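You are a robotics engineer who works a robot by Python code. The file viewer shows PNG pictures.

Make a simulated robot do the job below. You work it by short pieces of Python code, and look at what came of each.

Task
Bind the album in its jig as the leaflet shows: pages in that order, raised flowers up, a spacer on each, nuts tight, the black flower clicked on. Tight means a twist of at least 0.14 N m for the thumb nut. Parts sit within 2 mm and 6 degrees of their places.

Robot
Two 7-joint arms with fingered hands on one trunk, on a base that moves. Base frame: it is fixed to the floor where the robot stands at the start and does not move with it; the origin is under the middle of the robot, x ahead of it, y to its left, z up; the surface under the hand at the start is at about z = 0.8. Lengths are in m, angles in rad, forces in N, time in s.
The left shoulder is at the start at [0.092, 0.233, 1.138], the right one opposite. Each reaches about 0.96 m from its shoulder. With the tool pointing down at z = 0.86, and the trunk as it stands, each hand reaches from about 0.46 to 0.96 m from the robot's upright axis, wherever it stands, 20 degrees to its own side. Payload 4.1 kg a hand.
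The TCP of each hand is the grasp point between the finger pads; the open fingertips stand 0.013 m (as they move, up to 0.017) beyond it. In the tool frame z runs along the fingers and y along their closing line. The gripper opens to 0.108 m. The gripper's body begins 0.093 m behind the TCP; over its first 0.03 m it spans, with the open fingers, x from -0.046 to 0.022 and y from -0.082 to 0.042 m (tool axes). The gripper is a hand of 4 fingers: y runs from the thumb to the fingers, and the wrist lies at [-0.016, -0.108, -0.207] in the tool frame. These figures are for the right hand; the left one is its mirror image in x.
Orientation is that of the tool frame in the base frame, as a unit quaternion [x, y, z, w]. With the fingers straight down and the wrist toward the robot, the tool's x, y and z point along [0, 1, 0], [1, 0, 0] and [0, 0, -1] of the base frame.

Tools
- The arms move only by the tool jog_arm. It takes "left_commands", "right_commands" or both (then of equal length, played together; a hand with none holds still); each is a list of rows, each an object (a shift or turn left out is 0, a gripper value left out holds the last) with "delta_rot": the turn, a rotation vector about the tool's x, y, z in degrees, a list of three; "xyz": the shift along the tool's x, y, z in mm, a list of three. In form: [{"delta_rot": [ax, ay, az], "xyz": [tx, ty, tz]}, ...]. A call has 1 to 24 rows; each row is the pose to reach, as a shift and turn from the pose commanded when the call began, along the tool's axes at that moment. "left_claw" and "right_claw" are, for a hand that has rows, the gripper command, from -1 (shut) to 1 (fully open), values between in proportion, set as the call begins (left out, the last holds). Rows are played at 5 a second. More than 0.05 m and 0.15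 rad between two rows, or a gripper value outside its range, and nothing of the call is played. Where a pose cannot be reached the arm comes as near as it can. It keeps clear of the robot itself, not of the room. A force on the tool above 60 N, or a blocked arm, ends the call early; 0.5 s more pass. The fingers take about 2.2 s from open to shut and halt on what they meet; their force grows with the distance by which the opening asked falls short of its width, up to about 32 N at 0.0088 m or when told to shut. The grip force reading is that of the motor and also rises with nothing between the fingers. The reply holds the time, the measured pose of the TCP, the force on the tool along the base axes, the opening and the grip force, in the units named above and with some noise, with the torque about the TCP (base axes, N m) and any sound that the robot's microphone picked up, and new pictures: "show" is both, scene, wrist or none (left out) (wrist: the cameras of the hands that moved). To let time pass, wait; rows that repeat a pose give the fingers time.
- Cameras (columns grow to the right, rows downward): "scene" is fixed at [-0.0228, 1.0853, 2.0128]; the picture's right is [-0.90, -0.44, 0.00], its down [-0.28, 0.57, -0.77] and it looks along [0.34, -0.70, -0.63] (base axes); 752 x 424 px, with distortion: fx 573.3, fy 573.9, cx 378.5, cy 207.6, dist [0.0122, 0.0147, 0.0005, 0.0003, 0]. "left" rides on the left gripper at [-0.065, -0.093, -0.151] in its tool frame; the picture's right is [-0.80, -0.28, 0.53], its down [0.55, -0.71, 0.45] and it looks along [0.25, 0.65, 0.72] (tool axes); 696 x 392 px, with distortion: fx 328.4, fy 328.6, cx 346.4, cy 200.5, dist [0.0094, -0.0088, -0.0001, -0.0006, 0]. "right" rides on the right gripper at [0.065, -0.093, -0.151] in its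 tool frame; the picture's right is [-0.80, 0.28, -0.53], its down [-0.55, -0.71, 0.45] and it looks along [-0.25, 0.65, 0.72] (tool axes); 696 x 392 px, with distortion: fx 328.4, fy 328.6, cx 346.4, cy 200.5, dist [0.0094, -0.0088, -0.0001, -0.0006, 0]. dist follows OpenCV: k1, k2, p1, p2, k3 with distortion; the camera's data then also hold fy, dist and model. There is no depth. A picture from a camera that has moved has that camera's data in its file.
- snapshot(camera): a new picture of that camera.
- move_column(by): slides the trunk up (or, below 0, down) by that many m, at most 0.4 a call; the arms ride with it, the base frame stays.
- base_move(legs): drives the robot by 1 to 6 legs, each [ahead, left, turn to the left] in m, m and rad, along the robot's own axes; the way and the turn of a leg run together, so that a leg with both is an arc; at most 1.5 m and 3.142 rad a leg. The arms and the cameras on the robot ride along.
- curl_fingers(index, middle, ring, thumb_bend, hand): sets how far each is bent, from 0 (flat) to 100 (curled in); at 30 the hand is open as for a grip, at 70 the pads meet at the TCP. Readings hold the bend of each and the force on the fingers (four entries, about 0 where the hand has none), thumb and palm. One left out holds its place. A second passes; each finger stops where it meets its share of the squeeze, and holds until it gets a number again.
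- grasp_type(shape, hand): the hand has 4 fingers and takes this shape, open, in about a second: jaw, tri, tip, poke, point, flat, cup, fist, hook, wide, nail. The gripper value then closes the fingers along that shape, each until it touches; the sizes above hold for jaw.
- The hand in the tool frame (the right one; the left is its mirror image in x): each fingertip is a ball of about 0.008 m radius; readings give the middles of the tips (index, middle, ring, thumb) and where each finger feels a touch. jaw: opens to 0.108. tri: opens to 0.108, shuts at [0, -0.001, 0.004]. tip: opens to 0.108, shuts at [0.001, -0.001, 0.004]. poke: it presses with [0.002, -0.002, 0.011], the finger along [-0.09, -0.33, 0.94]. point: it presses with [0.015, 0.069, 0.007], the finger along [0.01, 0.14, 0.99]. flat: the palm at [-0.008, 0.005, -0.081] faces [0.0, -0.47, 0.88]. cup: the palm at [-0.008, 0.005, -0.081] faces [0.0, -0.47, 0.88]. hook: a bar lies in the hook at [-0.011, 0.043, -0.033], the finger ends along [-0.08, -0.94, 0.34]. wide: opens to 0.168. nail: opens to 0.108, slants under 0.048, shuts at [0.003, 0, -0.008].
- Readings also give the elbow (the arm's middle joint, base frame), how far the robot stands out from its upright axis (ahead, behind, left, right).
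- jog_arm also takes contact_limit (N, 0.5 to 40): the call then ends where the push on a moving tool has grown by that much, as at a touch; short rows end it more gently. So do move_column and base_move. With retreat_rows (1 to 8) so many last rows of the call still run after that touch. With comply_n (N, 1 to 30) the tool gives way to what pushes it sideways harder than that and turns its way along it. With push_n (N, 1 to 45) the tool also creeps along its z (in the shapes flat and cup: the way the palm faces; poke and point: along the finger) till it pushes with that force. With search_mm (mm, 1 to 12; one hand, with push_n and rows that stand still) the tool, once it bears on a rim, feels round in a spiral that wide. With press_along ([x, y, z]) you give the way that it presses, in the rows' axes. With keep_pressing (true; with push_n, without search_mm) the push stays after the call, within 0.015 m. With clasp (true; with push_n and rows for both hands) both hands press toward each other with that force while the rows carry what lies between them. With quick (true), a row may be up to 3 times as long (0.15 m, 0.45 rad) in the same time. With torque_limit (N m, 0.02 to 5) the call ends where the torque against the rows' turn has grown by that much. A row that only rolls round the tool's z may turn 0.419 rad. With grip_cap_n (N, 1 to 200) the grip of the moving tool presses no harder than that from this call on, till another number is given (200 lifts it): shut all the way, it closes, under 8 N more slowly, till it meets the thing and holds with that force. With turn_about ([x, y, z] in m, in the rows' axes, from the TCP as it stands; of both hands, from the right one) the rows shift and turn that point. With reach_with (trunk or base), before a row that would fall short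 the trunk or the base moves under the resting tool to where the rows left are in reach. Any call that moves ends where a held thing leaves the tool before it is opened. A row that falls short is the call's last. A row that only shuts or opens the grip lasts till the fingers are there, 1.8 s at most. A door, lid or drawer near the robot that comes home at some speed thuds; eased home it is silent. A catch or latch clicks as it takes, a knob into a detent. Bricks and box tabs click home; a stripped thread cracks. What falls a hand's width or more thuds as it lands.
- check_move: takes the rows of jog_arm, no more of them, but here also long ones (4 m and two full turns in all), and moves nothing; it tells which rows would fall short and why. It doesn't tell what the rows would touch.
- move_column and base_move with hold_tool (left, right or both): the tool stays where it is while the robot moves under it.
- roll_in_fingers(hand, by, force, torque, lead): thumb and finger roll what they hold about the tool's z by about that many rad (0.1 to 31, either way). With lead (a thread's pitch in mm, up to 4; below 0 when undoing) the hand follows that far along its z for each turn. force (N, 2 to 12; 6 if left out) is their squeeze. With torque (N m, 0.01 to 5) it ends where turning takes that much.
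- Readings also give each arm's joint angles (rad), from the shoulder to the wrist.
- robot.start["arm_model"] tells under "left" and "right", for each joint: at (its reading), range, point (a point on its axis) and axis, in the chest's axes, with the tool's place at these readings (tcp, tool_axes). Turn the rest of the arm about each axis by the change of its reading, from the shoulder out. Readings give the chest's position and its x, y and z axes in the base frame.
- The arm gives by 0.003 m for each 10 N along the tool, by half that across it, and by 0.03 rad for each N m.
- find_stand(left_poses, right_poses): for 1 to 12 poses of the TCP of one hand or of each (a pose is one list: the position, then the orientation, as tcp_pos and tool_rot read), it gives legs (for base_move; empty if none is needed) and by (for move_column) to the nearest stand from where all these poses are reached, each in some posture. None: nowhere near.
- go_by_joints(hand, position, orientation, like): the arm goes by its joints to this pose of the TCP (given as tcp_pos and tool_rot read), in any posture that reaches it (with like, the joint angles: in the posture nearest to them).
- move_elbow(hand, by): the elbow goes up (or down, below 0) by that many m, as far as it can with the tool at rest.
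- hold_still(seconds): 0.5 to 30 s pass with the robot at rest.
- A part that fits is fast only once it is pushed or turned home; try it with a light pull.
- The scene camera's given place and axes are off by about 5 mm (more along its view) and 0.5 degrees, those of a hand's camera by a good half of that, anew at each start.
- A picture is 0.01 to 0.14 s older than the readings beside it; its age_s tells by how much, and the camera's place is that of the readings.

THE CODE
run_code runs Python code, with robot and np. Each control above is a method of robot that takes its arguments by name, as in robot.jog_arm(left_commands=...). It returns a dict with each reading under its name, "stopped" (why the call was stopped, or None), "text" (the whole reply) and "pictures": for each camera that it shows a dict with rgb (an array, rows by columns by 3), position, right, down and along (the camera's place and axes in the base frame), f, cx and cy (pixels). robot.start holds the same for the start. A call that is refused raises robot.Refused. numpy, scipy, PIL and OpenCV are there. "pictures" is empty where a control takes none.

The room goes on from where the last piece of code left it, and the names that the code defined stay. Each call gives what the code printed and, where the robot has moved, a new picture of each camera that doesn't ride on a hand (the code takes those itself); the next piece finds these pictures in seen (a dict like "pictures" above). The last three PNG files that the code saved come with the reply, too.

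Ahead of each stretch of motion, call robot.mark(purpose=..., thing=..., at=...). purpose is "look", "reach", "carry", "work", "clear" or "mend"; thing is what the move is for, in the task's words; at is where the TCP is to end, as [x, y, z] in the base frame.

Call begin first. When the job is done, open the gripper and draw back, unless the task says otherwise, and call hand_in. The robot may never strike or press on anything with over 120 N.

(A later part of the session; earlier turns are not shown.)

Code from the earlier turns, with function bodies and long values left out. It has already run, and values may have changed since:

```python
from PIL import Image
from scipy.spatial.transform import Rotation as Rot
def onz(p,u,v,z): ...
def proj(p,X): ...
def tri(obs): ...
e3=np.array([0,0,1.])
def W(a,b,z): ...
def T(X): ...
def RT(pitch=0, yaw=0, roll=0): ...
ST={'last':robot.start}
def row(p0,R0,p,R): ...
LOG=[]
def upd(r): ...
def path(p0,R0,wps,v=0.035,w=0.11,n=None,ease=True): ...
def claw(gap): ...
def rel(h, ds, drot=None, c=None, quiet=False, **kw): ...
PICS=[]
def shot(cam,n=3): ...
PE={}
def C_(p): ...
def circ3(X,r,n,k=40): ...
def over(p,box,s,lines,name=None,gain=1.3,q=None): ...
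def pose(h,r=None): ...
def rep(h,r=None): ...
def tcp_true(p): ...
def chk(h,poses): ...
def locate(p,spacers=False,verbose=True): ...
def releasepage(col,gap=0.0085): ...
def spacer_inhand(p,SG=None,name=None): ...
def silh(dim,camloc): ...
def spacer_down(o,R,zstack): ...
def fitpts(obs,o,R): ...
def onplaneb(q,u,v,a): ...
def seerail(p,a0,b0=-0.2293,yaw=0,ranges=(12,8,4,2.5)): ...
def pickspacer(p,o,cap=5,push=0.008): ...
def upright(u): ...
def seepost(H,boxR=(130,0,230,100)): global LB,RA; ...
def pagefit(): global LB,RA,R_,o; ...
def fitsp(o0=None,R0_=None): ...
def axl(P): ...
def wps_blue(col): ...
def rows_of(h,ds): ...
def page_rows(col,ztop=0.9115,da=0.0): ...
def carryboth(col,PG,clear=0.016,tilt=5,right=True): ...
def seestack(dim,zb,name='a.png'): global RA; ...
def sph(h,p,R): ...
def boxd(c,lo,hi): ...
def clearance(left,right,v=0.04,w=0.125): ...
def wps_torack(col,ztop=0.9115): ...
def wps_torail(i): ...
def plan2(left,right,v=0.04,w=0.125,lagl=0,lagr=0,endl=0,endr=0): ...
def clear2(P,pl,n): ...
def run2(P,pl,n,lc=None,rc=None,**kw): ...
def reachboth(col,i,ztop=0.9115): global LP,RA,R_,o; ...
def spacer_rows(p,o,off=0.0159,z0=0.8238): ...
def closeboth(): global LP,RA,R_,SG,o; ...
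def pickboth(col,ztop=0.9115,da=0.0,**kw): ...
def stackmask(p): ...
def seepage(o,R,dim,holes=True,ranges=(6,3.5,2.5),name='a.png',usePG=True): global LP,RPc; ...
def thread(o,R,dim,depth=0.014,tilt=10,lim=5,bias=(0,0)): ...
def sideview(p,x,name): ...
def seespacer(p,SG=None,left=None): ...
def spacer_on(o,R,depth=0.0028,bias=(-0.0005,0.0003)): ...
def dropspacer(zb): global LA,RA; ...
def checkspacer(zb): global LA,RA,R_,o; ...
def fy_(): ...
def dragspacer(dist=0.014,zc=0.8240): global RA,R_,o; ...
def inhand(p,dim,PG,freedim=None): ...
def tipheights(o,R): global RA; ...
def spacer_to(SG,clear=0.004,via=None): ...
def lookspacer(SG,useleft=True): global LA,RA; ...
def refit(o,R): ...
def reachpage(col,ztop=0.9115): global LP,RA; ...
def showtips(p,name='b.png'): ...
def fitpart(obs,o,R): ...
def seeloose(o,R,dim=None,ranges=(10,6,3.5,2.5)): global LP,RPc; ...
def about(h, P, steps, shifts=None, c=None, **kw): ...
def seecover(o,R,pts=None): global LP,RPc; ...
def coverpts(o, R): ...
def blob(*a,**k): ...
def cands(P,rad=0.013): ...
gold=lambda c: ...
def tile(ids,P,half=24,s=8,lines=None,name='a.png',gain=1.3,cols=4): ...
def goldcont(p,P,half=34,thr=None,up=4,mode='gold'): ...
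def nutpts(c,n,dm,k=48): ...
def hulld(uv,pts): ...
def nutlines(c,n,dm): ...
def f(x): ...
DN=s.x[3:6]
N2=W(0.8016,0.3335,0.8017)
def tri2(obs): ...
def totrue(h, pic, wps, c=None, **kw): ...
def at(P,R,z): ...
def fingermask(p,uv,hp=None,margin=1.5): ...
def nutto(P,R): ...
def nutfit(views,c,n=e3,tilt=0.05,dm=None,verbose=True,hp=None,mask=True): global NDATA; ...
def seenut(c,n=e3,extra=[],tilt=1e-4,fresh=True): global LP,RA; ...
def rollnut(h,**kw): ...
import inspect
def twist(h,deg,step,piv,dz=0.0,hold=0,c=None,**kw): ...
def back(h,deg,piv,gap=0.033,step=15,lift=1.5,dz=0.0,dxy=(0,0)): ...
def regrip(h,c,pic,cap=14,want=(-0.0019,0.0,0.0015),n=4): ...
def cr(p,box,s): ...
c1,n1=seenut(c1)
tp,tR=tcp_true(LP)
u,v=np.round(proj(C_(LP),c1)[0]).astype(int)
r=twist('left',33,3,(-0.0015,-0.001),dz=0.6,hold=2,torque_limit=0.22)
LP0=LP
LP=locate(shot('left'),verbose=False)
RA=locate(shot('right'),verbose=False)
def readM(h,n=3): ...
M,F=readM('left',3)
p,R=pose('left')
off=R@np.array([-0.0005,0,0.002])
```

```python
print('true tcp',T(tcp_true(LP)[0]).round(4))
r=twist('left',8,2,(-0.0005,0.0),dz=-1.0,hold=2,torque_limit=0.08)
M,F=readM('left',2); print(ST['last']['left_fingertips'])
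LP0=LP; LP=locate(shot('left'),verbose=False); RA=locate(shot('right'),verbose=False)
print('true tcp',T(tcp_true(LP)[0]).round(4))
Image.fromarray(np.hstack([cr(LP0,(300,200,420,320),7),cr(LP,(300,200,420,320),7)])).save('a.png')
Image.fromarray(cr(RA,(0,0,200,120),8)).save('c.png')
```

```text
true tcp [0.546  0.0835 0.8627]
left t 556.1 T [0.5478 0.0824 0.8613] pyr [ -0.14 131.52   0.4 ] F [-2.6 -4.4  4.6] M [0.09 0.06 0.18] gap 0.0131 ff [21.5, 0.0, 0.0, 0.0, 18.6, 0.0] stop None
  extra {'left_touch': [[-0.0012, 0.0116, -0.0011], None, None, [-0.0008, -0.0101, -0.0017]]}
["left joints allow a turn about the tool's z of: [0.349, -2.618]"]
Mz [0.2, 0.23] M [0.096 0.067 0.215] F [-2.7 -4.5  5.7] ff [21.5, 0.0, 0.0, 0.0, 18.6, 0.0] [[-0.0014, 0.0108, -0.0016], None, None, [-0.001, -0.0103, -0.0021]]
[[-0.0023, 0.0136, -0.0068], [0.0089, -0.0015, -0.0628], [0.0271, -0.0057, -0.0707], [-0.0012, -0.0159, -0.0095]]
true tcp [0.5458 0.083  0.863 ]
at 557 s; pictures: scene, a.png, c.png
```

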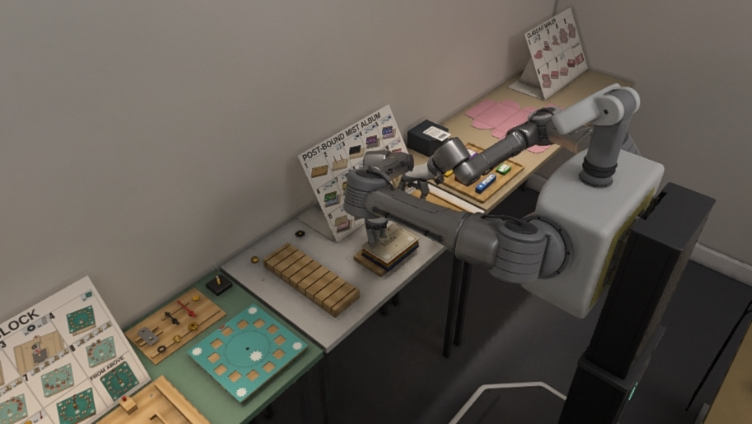

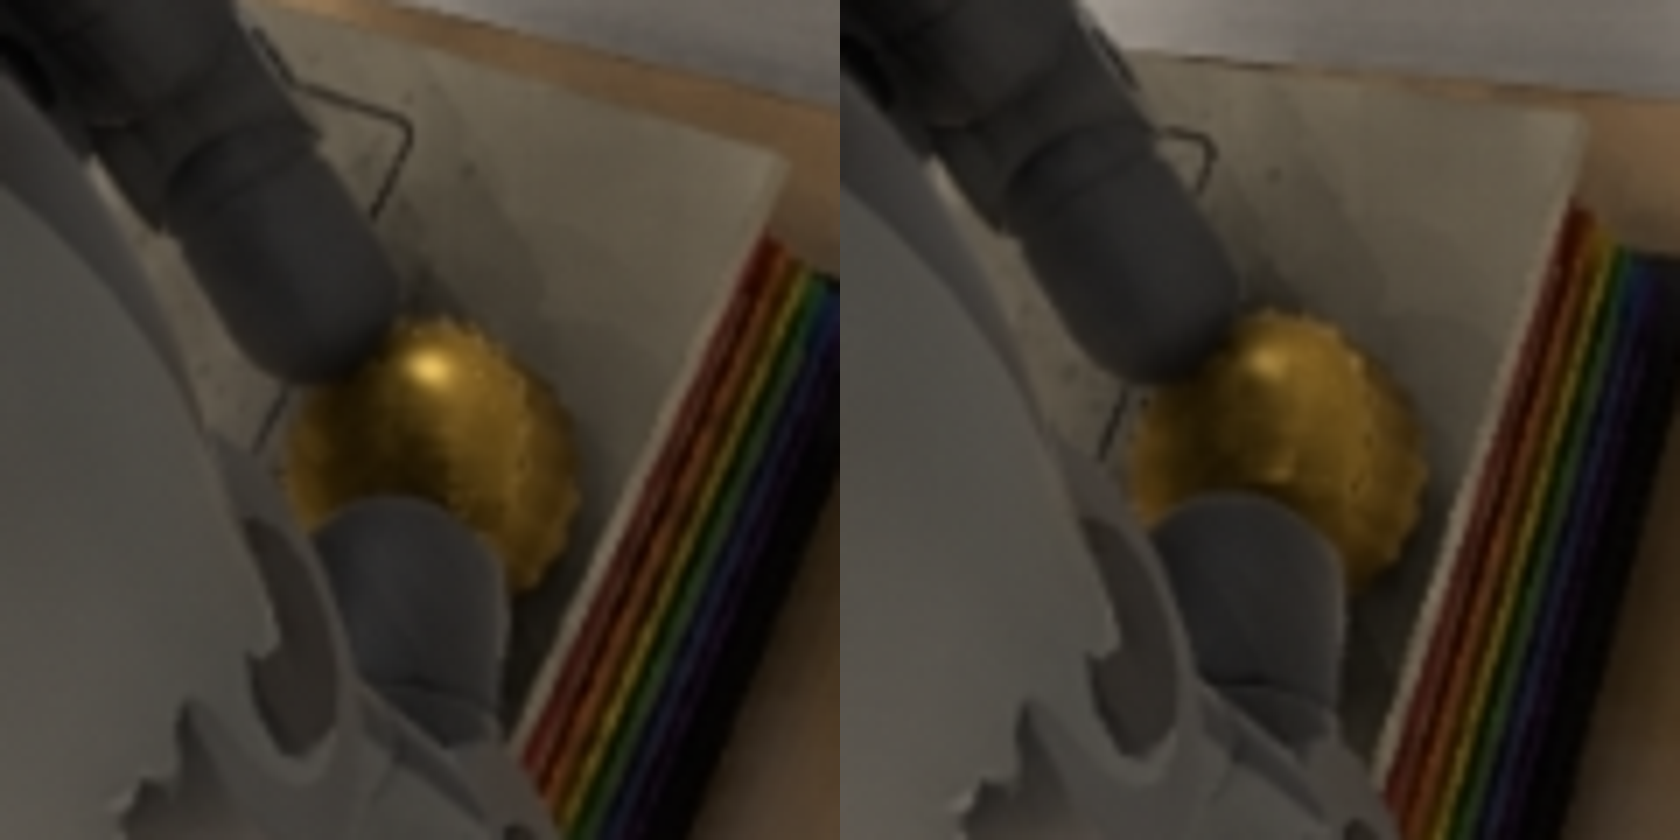

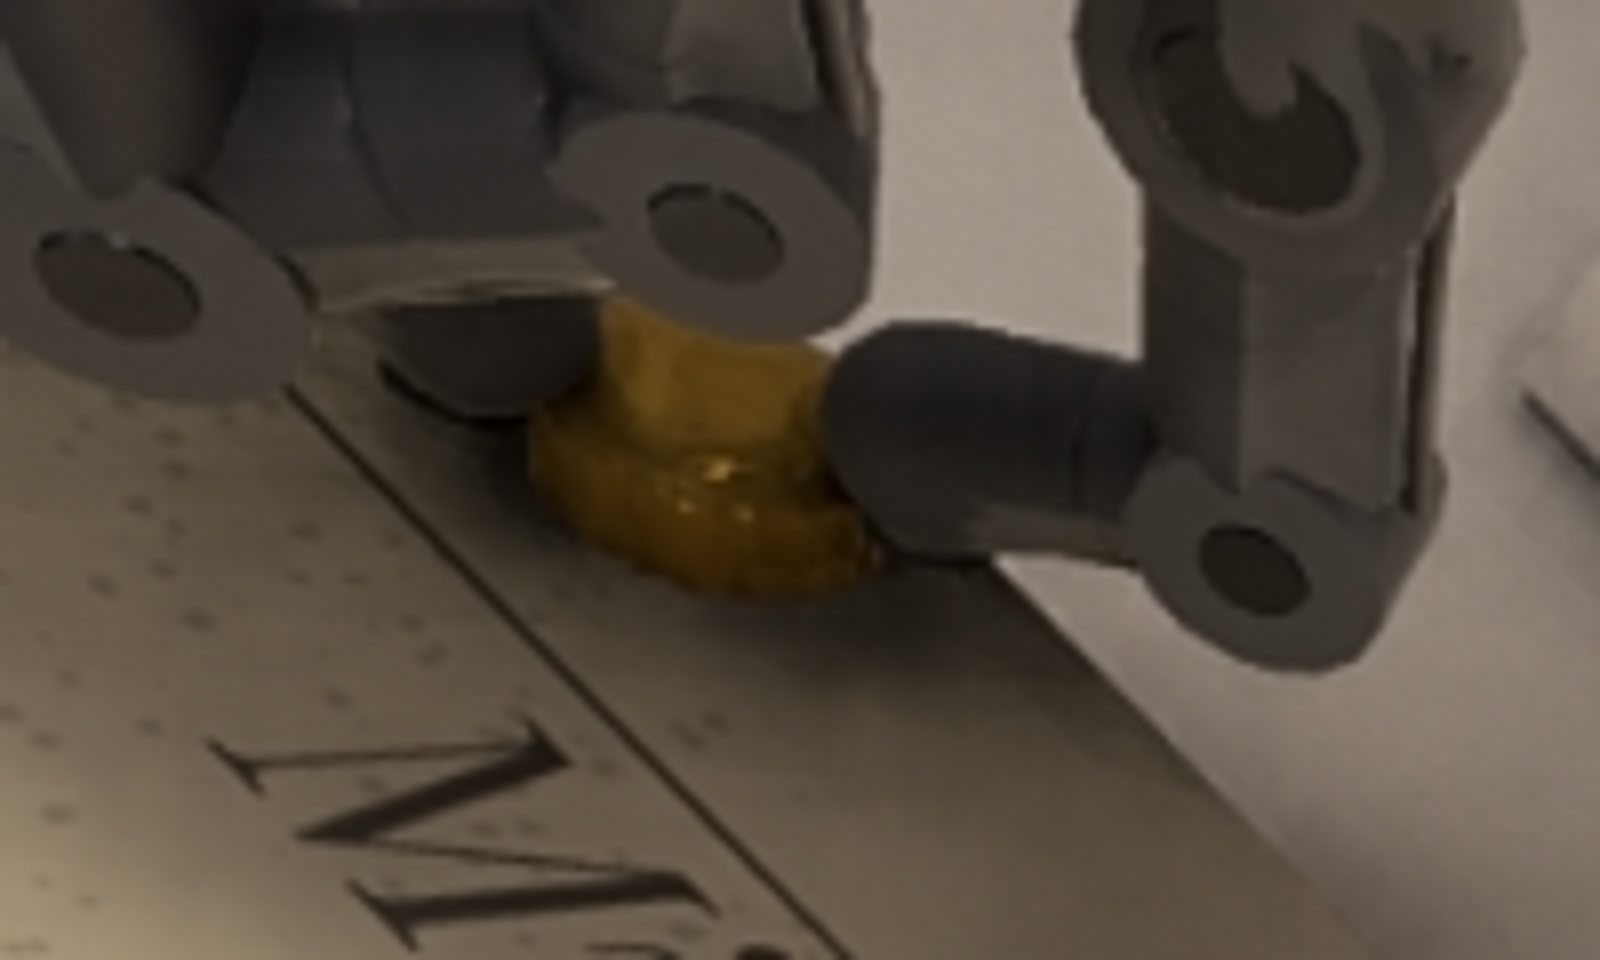

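```python
seen_=set()
for l in LOG:
    for h in('left','right'):
        if l.get(h+'_shape')=='tip':
            k=(h,round(l[h+'_finger_gap']*500))
            if k not in seen_: seen_.add(k); print(l['t'],h,l[h+'_finger_gap'],l[h+'_fingertips'][0],l[h+'_fingertips'][3],l[h+'_fingertips'][1],l[h+'_finger forces'])
```

```text
0.9 left 0.1037 [-0.0009, 0.0593, 0.0033] [0.0068, -0.0612, 0.0022] [0.0105, -0.0048, -0.046] [0.0, 0.1, 0.0, 0.0, 0.0, 0.0]
3.2 left 0.035 [-0.0002, 0.025, 0.0038] [0.002, -0.0253, 0.0031] [0.0087, -0.0039, -0.0515] [0.0, 0.0, 0.0, 0.0, 0.0, 0.1]
6.9 left 0.0 [-0.0015, 0.0029, 0.0035] [-0.0003, -0.0127, 0.0044] [0.0092, -0.0039, -0.0524] [7.0, 0.0, 0.1, 0.0, 6.8, 0.0]
22.6 left 0.0022 [-0.0005, 0.0073, 0.0044] [-0.0004, -0.0127, 0.0024] [0.0084, -0.0038, -0.0511] [0.7, 0.0, 0.1, 0.1, 0.7, 0.1]
31.2 left 0.004 [-0.0016, 0.0055, 0.0042] [-0.0014, -0.0102, 0.0017] [0.0091, -0.0022, -0.0605] [3.2, 0.1, 0.1, 0.0, 3.3, 0.0]
114.9 left 0.0348 [0.0003, 0.0235, 0.0039] [0.0026, -0.0265, 0.0034] [0.0085, -0.0041, -0.0513] [0.0, 0.0, 0.1, 0.0, 0.0, 0.0]
116.2 left 0.0295 [0.0004, 0.0216, 0.0048] [0.0004, -0.0226, 0.0029] [0.0085, -0.0041, -0.0513] [0.0, 0.0, 0.0, 0.0, 0.0, 0.1]
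124.7 left 0.027 [0.0006, 0.021, 0.0044] [0.001, -0.0208, 0.0028] [0.009, -0.0043, -0.0524] [0.0, 0.0, 0.0, 0.0, 0.1, 0.0]
126.4 left 0.0269 [-0.0006, 0.0201, 0.0045] [0.001, -0.0208, 0.0028] [0.0083, -0.0045, -0.0508] [0.1, 0.0, 0.0, 0.0, 0.0, 0.0]
133.8 left 0.0201 [-0.0008, 0.015, 0.0037] [-0.0007, -0.0142, 0.0019] [0.0093, -0.0041, -0.0517] [0.0, 0.1, 0.0, 0.1, 0.0, 0.0]
141.0 left 0.0179 [-0.0014, 0.016, 0.0045] [0.0, -0.0177, 0.0027] [0.0091, -0.0044, -0.0517] [0.1, 0.0, 0.1, 0.1, 0.0, 0.1]
141.9 left 0.0124 [-0.0013, 0.0104, 0.0032] [-0.0005, -0.0124, 0.0034] [0.0095, -0.004, -0.052] [0.1, 0.1, 0.0, 0.0, 0.1, 0.0]
409.9 left 0.1056 [-0.001, 0.0612, 0.0036] [0.007, -0.0589, 0.0013] [0.0101, -0.0048, -0.0501] [0.1, 0.1, 0.1, 0.1, 0.0, 0.0]
at 557 s; pictures: none, as the robot has not moved
```

```python
p,R=pose('left'); t0=T(p)
WL=[(W(t0[0],t0[1],t0[2]+0.02),RT(0,-222,0)),(W(0.555,0.105,0.91),RT(0,-185,0)),(W(0.575,0.17,0.925),RT(0,-130,0)),(W(0.63,0.25,0.925),RT(0,-65,0)),(W(0.70,0.305,0.91),RT(0,0,0))]
WATCH2=(W(0.548,-0.188,0.897),RT(0,15))
P,pl,n=plan2(WL,[WATCH2],v=0.04,w=0.14,lagr=0,endr=16); print(n)
clear2(P,pl,n)
print(chk('left',pl['left'][1::2])); print(chk('right',[WATCH2]))
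for yaw in (-90,-60,-40,-20,0,20,40,60,90):
    R=RT(0,yaw,0); q=W(0.8016,0.3335,0.813)
    s=robot.find_stand(left_poses=[[float(v) for v in np.r_[q,Rot.from_matrix(R).as_quat()]]]); print(yaw,s['text'][:150].replace('\n',' | '))
```

```text
30
[[ 56  79 100 115 130 146 162 180 195 208 221 236 251 264 277 288 300 312
  324 337 350 362 375 378 371 365 359 356 353 353]
 [ 76  80  82  83  82  81  77  67  55  44  32  21  11   2  -4  -5  -5  -5
   -5  -5  -5  -5  -6  -7  -9 -11 -14 -16 -18 -18]
 [  1  13  21  27  32  37  41  47  53  59  66  72  79  86  94 102 112 123
  135 148 160 170 170 170 170 170 170 170 170 170]]
left hand would fall short: row 12 (row 12: joint 6, 7 at its end (1 is at the shoulder); short by 0.014 m and 3.421 rad; another posture of the arm reaches the last pose; with reach_with the robot looks for a place from which the rows are in reach)
left fingertips at the last pose, as now bent (base frame): [[0.77, 0.108, 0.915], [0.757, 0.123, 0.97], [0.759, 0.141, 0.978], [0.741, 0.117, 0.917]]
every row is in reach
right fingertips at the last pose, as now bent (base frame): [[0.501, -0.313, 0.893], [0.501, -0.332, 0.893], [0.473, -0.349, 0.957], [0.461, -0.323, 0.893]]
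-90 legs: [[0.3, 0.0, 0.0]] | by: 0.0
-60 legs: [[0.225, 0.075, 0.0]] | by: 0.0
-40 legs: [[0.15, 0.075, 0.0]] | by: -0.1
-20 legs: [[0.15, 0.075, 0.0]] | by: 0.0
0 legs: [[0.15, 0.0, 0.0]] | by: 0.0
20 legs: [[0.15, 0.0, 0.0]] | by: 0.0
40 legs: [[0.15, 0.0, 0.0]] | by: 0.0
60 legs: [[0.15, 0.0, 0.0]] | by: -0.1
90 legs: [[0.225, 0.0, 0.0]] | by: 0.0
at 557 s; pictures: scene
```

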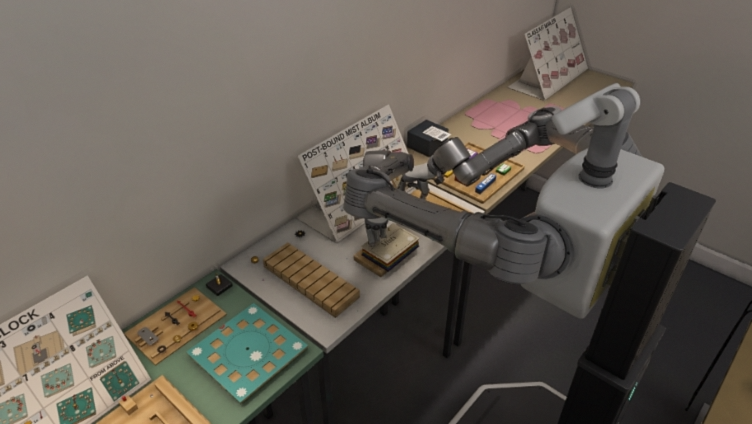

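```python
def runN(P,pl,n,lc=None,rc=None,parts=None,**kw):
    k=parts or int(np.ceil(n/24)); base=dict(P); i0=0
    for j in range(k):
        i1=int(round(n*(j+1)/k)); a={h+'_commands':[row(*base[h],p,R) for p,R in pl[h][i0:i1]] for h in pl}
        for h in pl: base[h]=pl[h][i1-1]
        if j==0:
            if lc is not None: a['left_claw']=lc
            if rc is not None: a['right_claw']=rc
        r=upd(robot.jog_arm(**a,**kw)); i0=i1
        if r['stopped']: break
    for h in pl: rep(h)
    return r
robot.mark(purpose='clear',thing='thumb nut on the left post',at=[float(v) for v in W(t0[0],t0[1],t0[2]+0.012)])
r=rel('left',[(0,0,0),(0,0,0.001),(0,0,0.006),(0,0,0.014)],c=claw(0.036))
if not r['stopped']:
    robot.mark(purpose='reach',thing='second thumb nut',at=[float(v) for v in W(0.8016,0.3335,0.813)])
    P,pl,n=plan2(WL[1:],[WATCH2],v=0.04,w=0.14,lagr=0,endr=16); print(n)
    r=runN(P,pl,n,parts=2)
LP=locate(shot('left'),verbose=False); RA=locate(shot('right'),verbose=False)
Image.fromarray(np.vstack([LP['rgb'],RA['rgb']]).astype(np.uint8)).resize((1392,1568),Image.BICUBIC).save('b.png')
```

```text
left t 560.4 T [0.5485 0.0823 0.8742] pyr [ -0.23 131.21   0.48] F [ 0.1  0.2 -1.1] M [-0.02  0.03 -0.03] gap 0.0362 ff [0.1, 0.0, 0.0, 0.1, 0.1, 0.0] stop None
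30
left t 569.0 T [0.7005 0.3072 0.9091] pyr [ 0.39  0.13 -0.41] F [ 0.2  0.3 -0.6] M [-0.02  0.04  0.01] gap 0.0362 ff [0.1, 0.1, 0.0, 0.1, 0.0, 0.0] stop None
right t 569.0 T [ 0.5471 -0.1866  0.8969] pyr [-0.2  14.75 -0.04] F [ 0.2 -0.5 -0.4] M [0.03 0.02 0.02] gap 0.0227 ff [0.0, 0.0, 0.1, 0.0, 0.1, 0.0] stop None
at 569 s; pictures: scene, b.png
```

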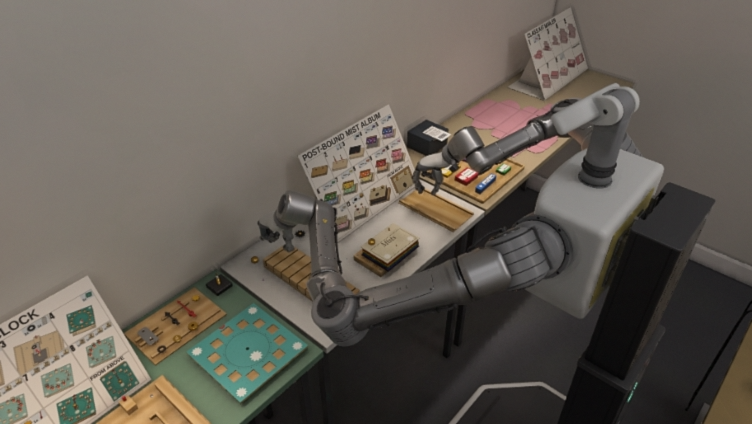

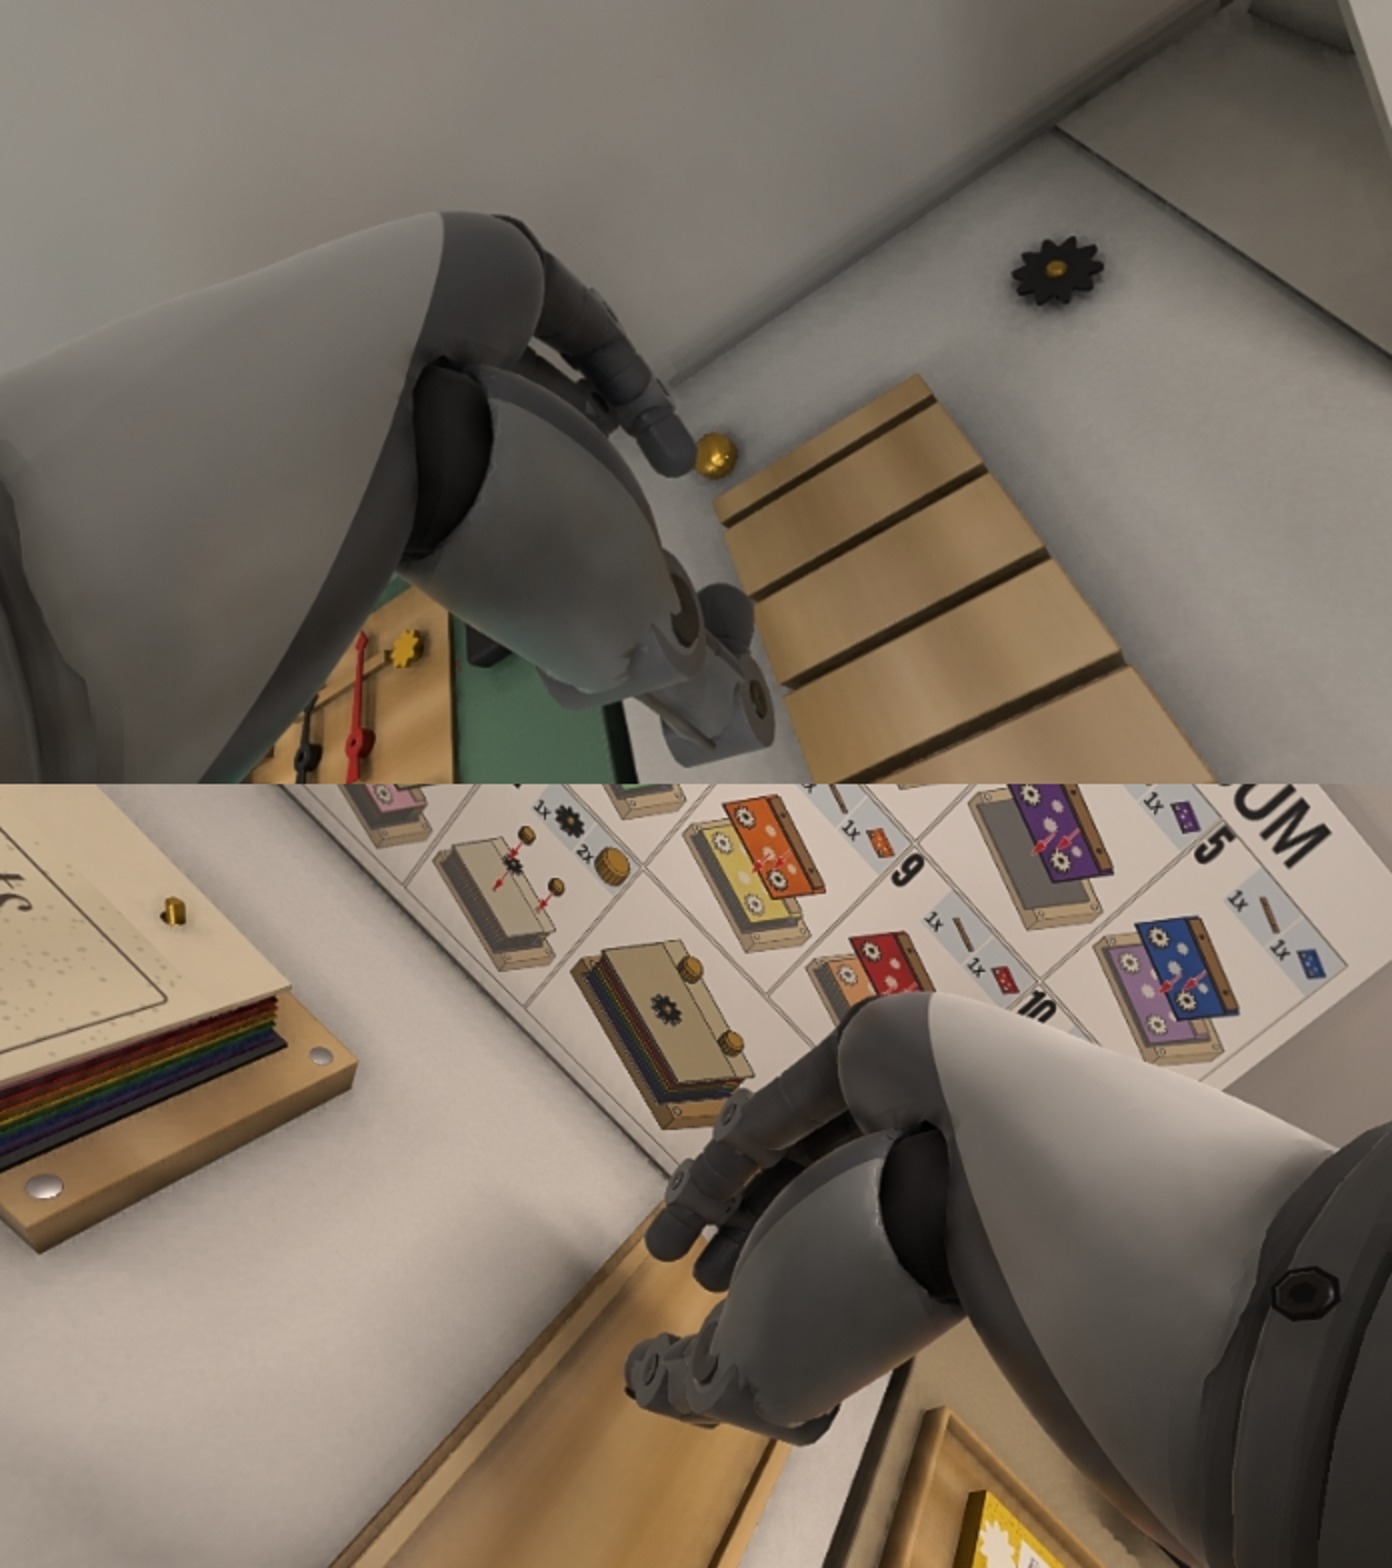

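```python
q=C_(LP)
for uv in [(340,190),(430,127),(520,68),(600,10)]: print('wall foot',T(onz(q,uv,0.802)).round(4))
print('nut',T(onz(q,(357.5,227.5),0.807)).round(4),'flower',T(onz(q,(528,134.5),0.8085)).round(4))
print('rack corners',T(onz(q,(356.5,249),0.83)).round(4),T(onz(q,(460,187.5),0.83)).round(4))
print(PE.get(LP['id']),PE.get(RA['id']))
Image.fromarray(cr(RA,(0,30,200,210),8)).save('c.png')
for yaw in (-60,-40,-20,0,20,40,60):
    R=RT(0,yaw,0); p0,R0=pose('left')
    pl=path(p0,R0,[(W(0.78,0.33,0.87),R),(W(0.8016,0.3335,0.813),R)],0.04,0.14)
    print(yaw,chk('left',pl)[:200].split('\n')[0])
```

```text
Traceback (most recent call last):
  File "code314", line 2, in <module>
    for uv in [(340,190),(430,127),(520,68),(600,10)]: print('wall foot',T(onz(q,uv,0.802)).round(4))
                                                                           ~~~^^^^^^^^^^^^
TypeError: onz() missing 1 required positional argument: 'z'
at 569 s; pictures: none, as the robot has not moved
```

```python
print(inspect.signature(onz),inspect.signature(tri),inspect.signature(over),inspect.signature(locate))
q=C_(LP)
for uv in [(340,190),(430,127),(520,68),(600,10)]: print('wall foot',T(onz(q,*uv,0.802)).round(4))
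print('nut',T(onz(q,357.5,227.5,0.807)).round(4),'flower',T(onz(q,528,134.5,0.8085)).round(4))
print('rack corners',T(onz(q,356.5,249,0.83)).round(4),T(onz(q,460,187.5,0.83)).round(4))
print(PE.get(LP['id']),PE.get(RA['id']))
Image.fromarray(cr(RA,(0,30,200,210),8)).save('c.png')
for yaw in (-60,-40,-20,0,20,40,60):
    R=RT(0,yaw,0); p0,R0_=pose('left')
    pl=path(p0,R0_,[(W(0.78,0.33,0.87),R),(W(0.8016,0.3335,0.813),R)],0.04,0.14)
    print(yaw,chk('left',pl)[:200].split('\n')[0])
```

```text
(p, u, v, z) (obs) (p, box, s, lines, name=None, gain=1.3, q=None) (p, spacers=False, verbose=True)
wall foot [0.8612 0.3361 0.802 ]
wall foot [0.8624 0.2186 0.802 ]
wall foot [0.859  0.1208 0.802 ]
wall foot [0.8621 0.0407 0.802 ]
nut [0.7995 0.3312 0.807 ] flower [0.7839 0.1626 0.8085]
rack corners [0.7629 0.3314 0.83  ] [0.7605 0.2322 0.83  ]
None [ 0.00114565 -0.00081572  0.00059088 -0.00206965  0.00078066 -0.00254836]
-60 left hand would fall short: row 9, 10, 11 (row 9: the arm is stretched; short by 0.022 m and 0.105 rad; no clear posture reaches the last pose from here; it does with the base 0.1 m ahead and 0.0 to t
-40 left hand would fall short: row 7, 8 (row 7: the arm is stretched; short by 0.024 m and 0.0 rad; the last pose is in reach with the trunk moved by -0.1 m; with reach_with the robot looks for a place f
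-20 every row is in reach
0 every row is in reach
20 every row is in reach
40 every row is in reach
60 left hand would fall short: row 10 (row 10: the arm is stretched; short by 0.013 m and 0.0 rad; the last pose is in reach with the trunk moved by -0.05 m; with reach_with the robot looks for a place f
at 569 s; pictures: scene, c.png
```

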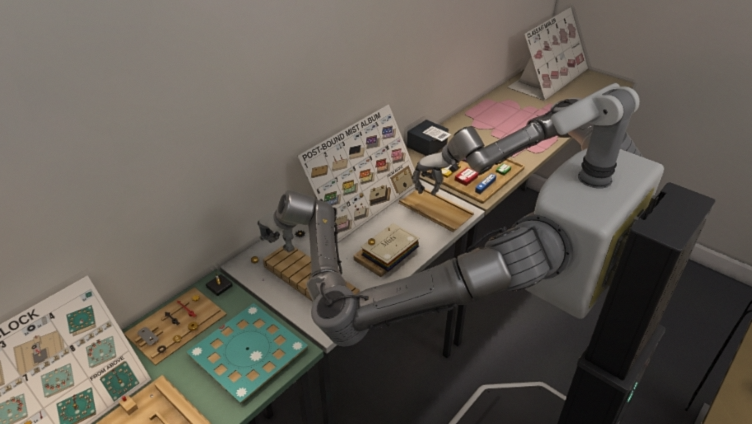

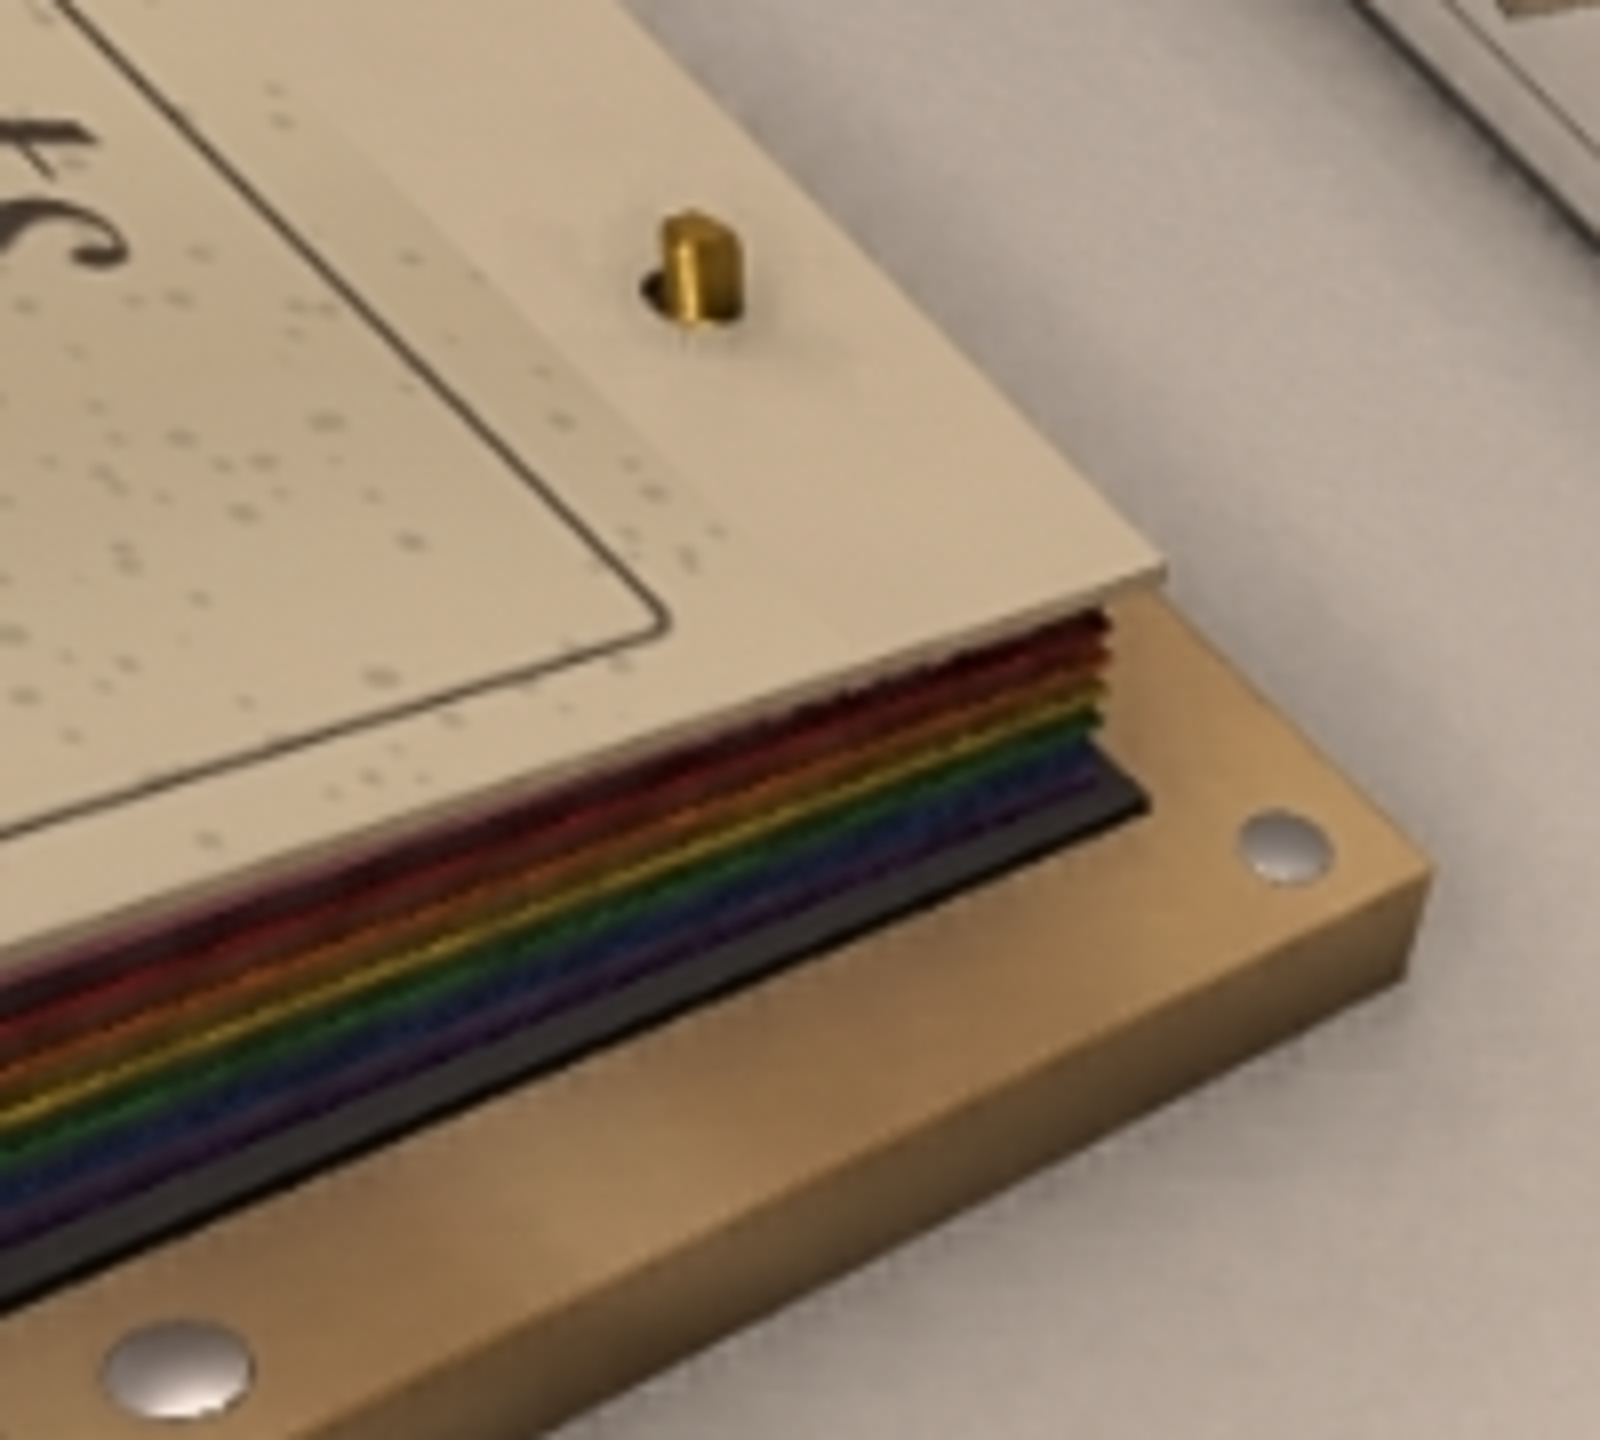

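```python
Pc=W(0.75,0.28,0.83); out=[]
for p in PICS:
    if p['cam']=='scene': continue
    q=C_(p); d=Pc-q['position']
    if d@q['along']<0.05: continue
    uv=proj(q,np.array([W(0.75,0.232,0.83),W(0.75,0.332,0.83)]))
    if (uv[:,0]>20).all() and (uv[:,0]<676).all() and (uv[:,1]>20).all() and (uv[:,1]<372).all(): out.append((p['id'],p['cam'][0],T(q['position']).round(2).tolist(),uv.round().astype(int).tolist()))
print(len(out)); 
last=None
for o_ in out:
    if last is None or np.linalg.norm(np.array(o_[2])-last)>0.06: print(o_); last=np.array(o_[2])
```

```text
62
(1, 'l', [0.58, 0.1, 1.23], [[416, 264], [352, 282]])
(3, 'l', [0.6, 0.1, 1.1], [[342, 288], [267, 333]])
(5, 'l', [0.61, 0.12, 0.99], [[271, 278], [175, 356]])
(7, 'l', [0.46, 0.03, 1.03], [[227, 199], [169, 244]])
(13, 'l', [0.4, 0.21, 1.14], [[381, 132], [325, 173]])
(15, 'l', [0.45, 0.33, 1.05], [[458, 37], [376, 99]])
(19, 'l', [0.46, -0.04, 1.03], [[156, 228], [94, 268]])
(25, 'l', [0.66, 0.22, 1.11], [[489, 281], [384, 337]])
(30, 'l', [0.49, 0.21, 1.13], [[508, 328], [424, 369]])
(68, 'r', [0.42, 0.08, 0.99], [[210, 70], [118, 27]])
(77, 'l', [0.46, -0.05, 1.04], [[188, 236], [136, 275]])
(85, 'l', [0.45, 0.03, 1.04], [[231, 195], [175, 239]])
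(117, 'l', [0.46, 0.24, 1.13], [[341, 209], [293, 272]])
(126, 'l', [0.6, 0.22, 1.08], [[439, 208], [348, 265]])
(146, 'l', [0.42, 0.22, 1.08], [[370, 105], [306, 153]])
(168, 'l', [0.53, 0.22, 1.09], [[409, 158], [331, 212]])
(211, 'l', [0.63, 0.22, 1.09], [[454, 242], [355, 301]])
(237, 'l', [0.46, 0.22, 1.09], [[384, 124], [316, 173]])
(274, 'l', [0.56, 0.22, 1.09], [[422, 185], [339, 240]])
(319, 'l', [0.39, 0.22, 1.09], [[368, 95], [308, 141]])
(346, 'l', [0.51, 0.08, 0.99], [[217, 227], [145, 293]])
(397, 'l', [0.61, 0.25, 1.06], [[467, 197], [360, 262]])
at 569 s; pictures: none, as the robot has not moved
```

```python
def rackl(a=0.762,z=0.83): 
    return [(np.array([W(a-0.05,0.232,z),W(a,0.232,z),W(a,0.332,z),W(a-0.05,0.332,z)]),(0,255,0)),(np.array([W(a,0.232,z),W(a,0.232,0.802)]),(255,0,0))]
ims=[]
for i in (397,346,25,7):
    p=PICS[i]; u,v=np.round(proj(C_(p),W(0.75,0.282,0.83))[0]).astype(int); u=int(np.clip(u,100,596)); v=int(np.clip(v,80,312))
    ims.append(over(p,(u-100,v-80,u+100,v+80),4,rackl()))
Image.fromarray(np.vstack([np.hstack(ims[:2]),np.hstack(ims[2:])])).save('a.png')
```

```text
at 569 s; pictures: a.png
```

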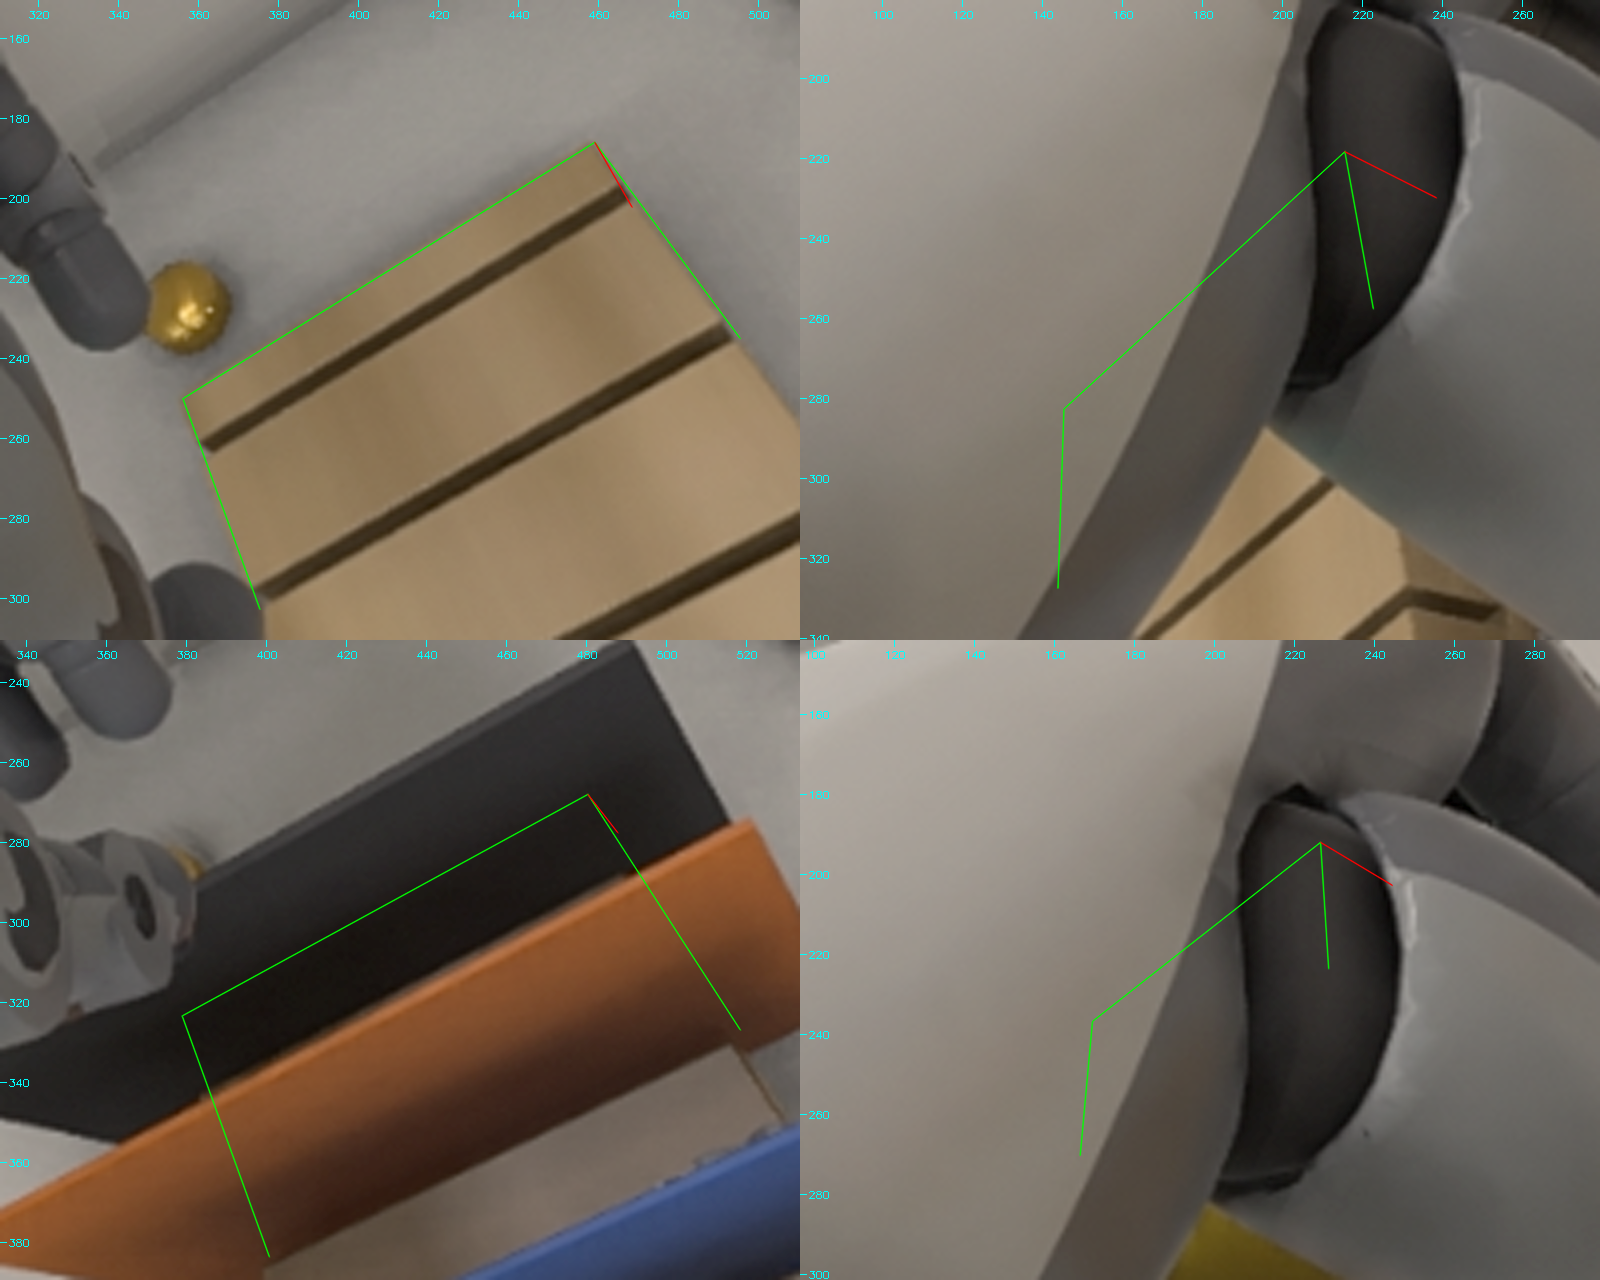

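```python
SC=shot('scene')
def rackl(a=0.762,z=0.83,a0=0.45,b0=0.232,b1=0.332): 
    return [(np.array([W(a0,b0,z),W(a,b0,z),W(a,b1,z),W(a0,b1,z)]),(0,255,0)),(np.array([W(a,b0,z),W(a,b0,0.802),W(a0,b0,0.802)]),(255,0,0)),(np.array([W(a,b1,z),W(a,b1,0.802),W(a0,b1,0.802)]),(255,0,0))]
over(SC,(230,220,370,330),10,rackl()+[(circ3(N2,.011,e3),(0,0,255))],'a.png')
over(PICS[378],(380,0,696,200),5,rackl(),'b.png');
```

```text
at 569 s; pictures: a.png, b.png
```

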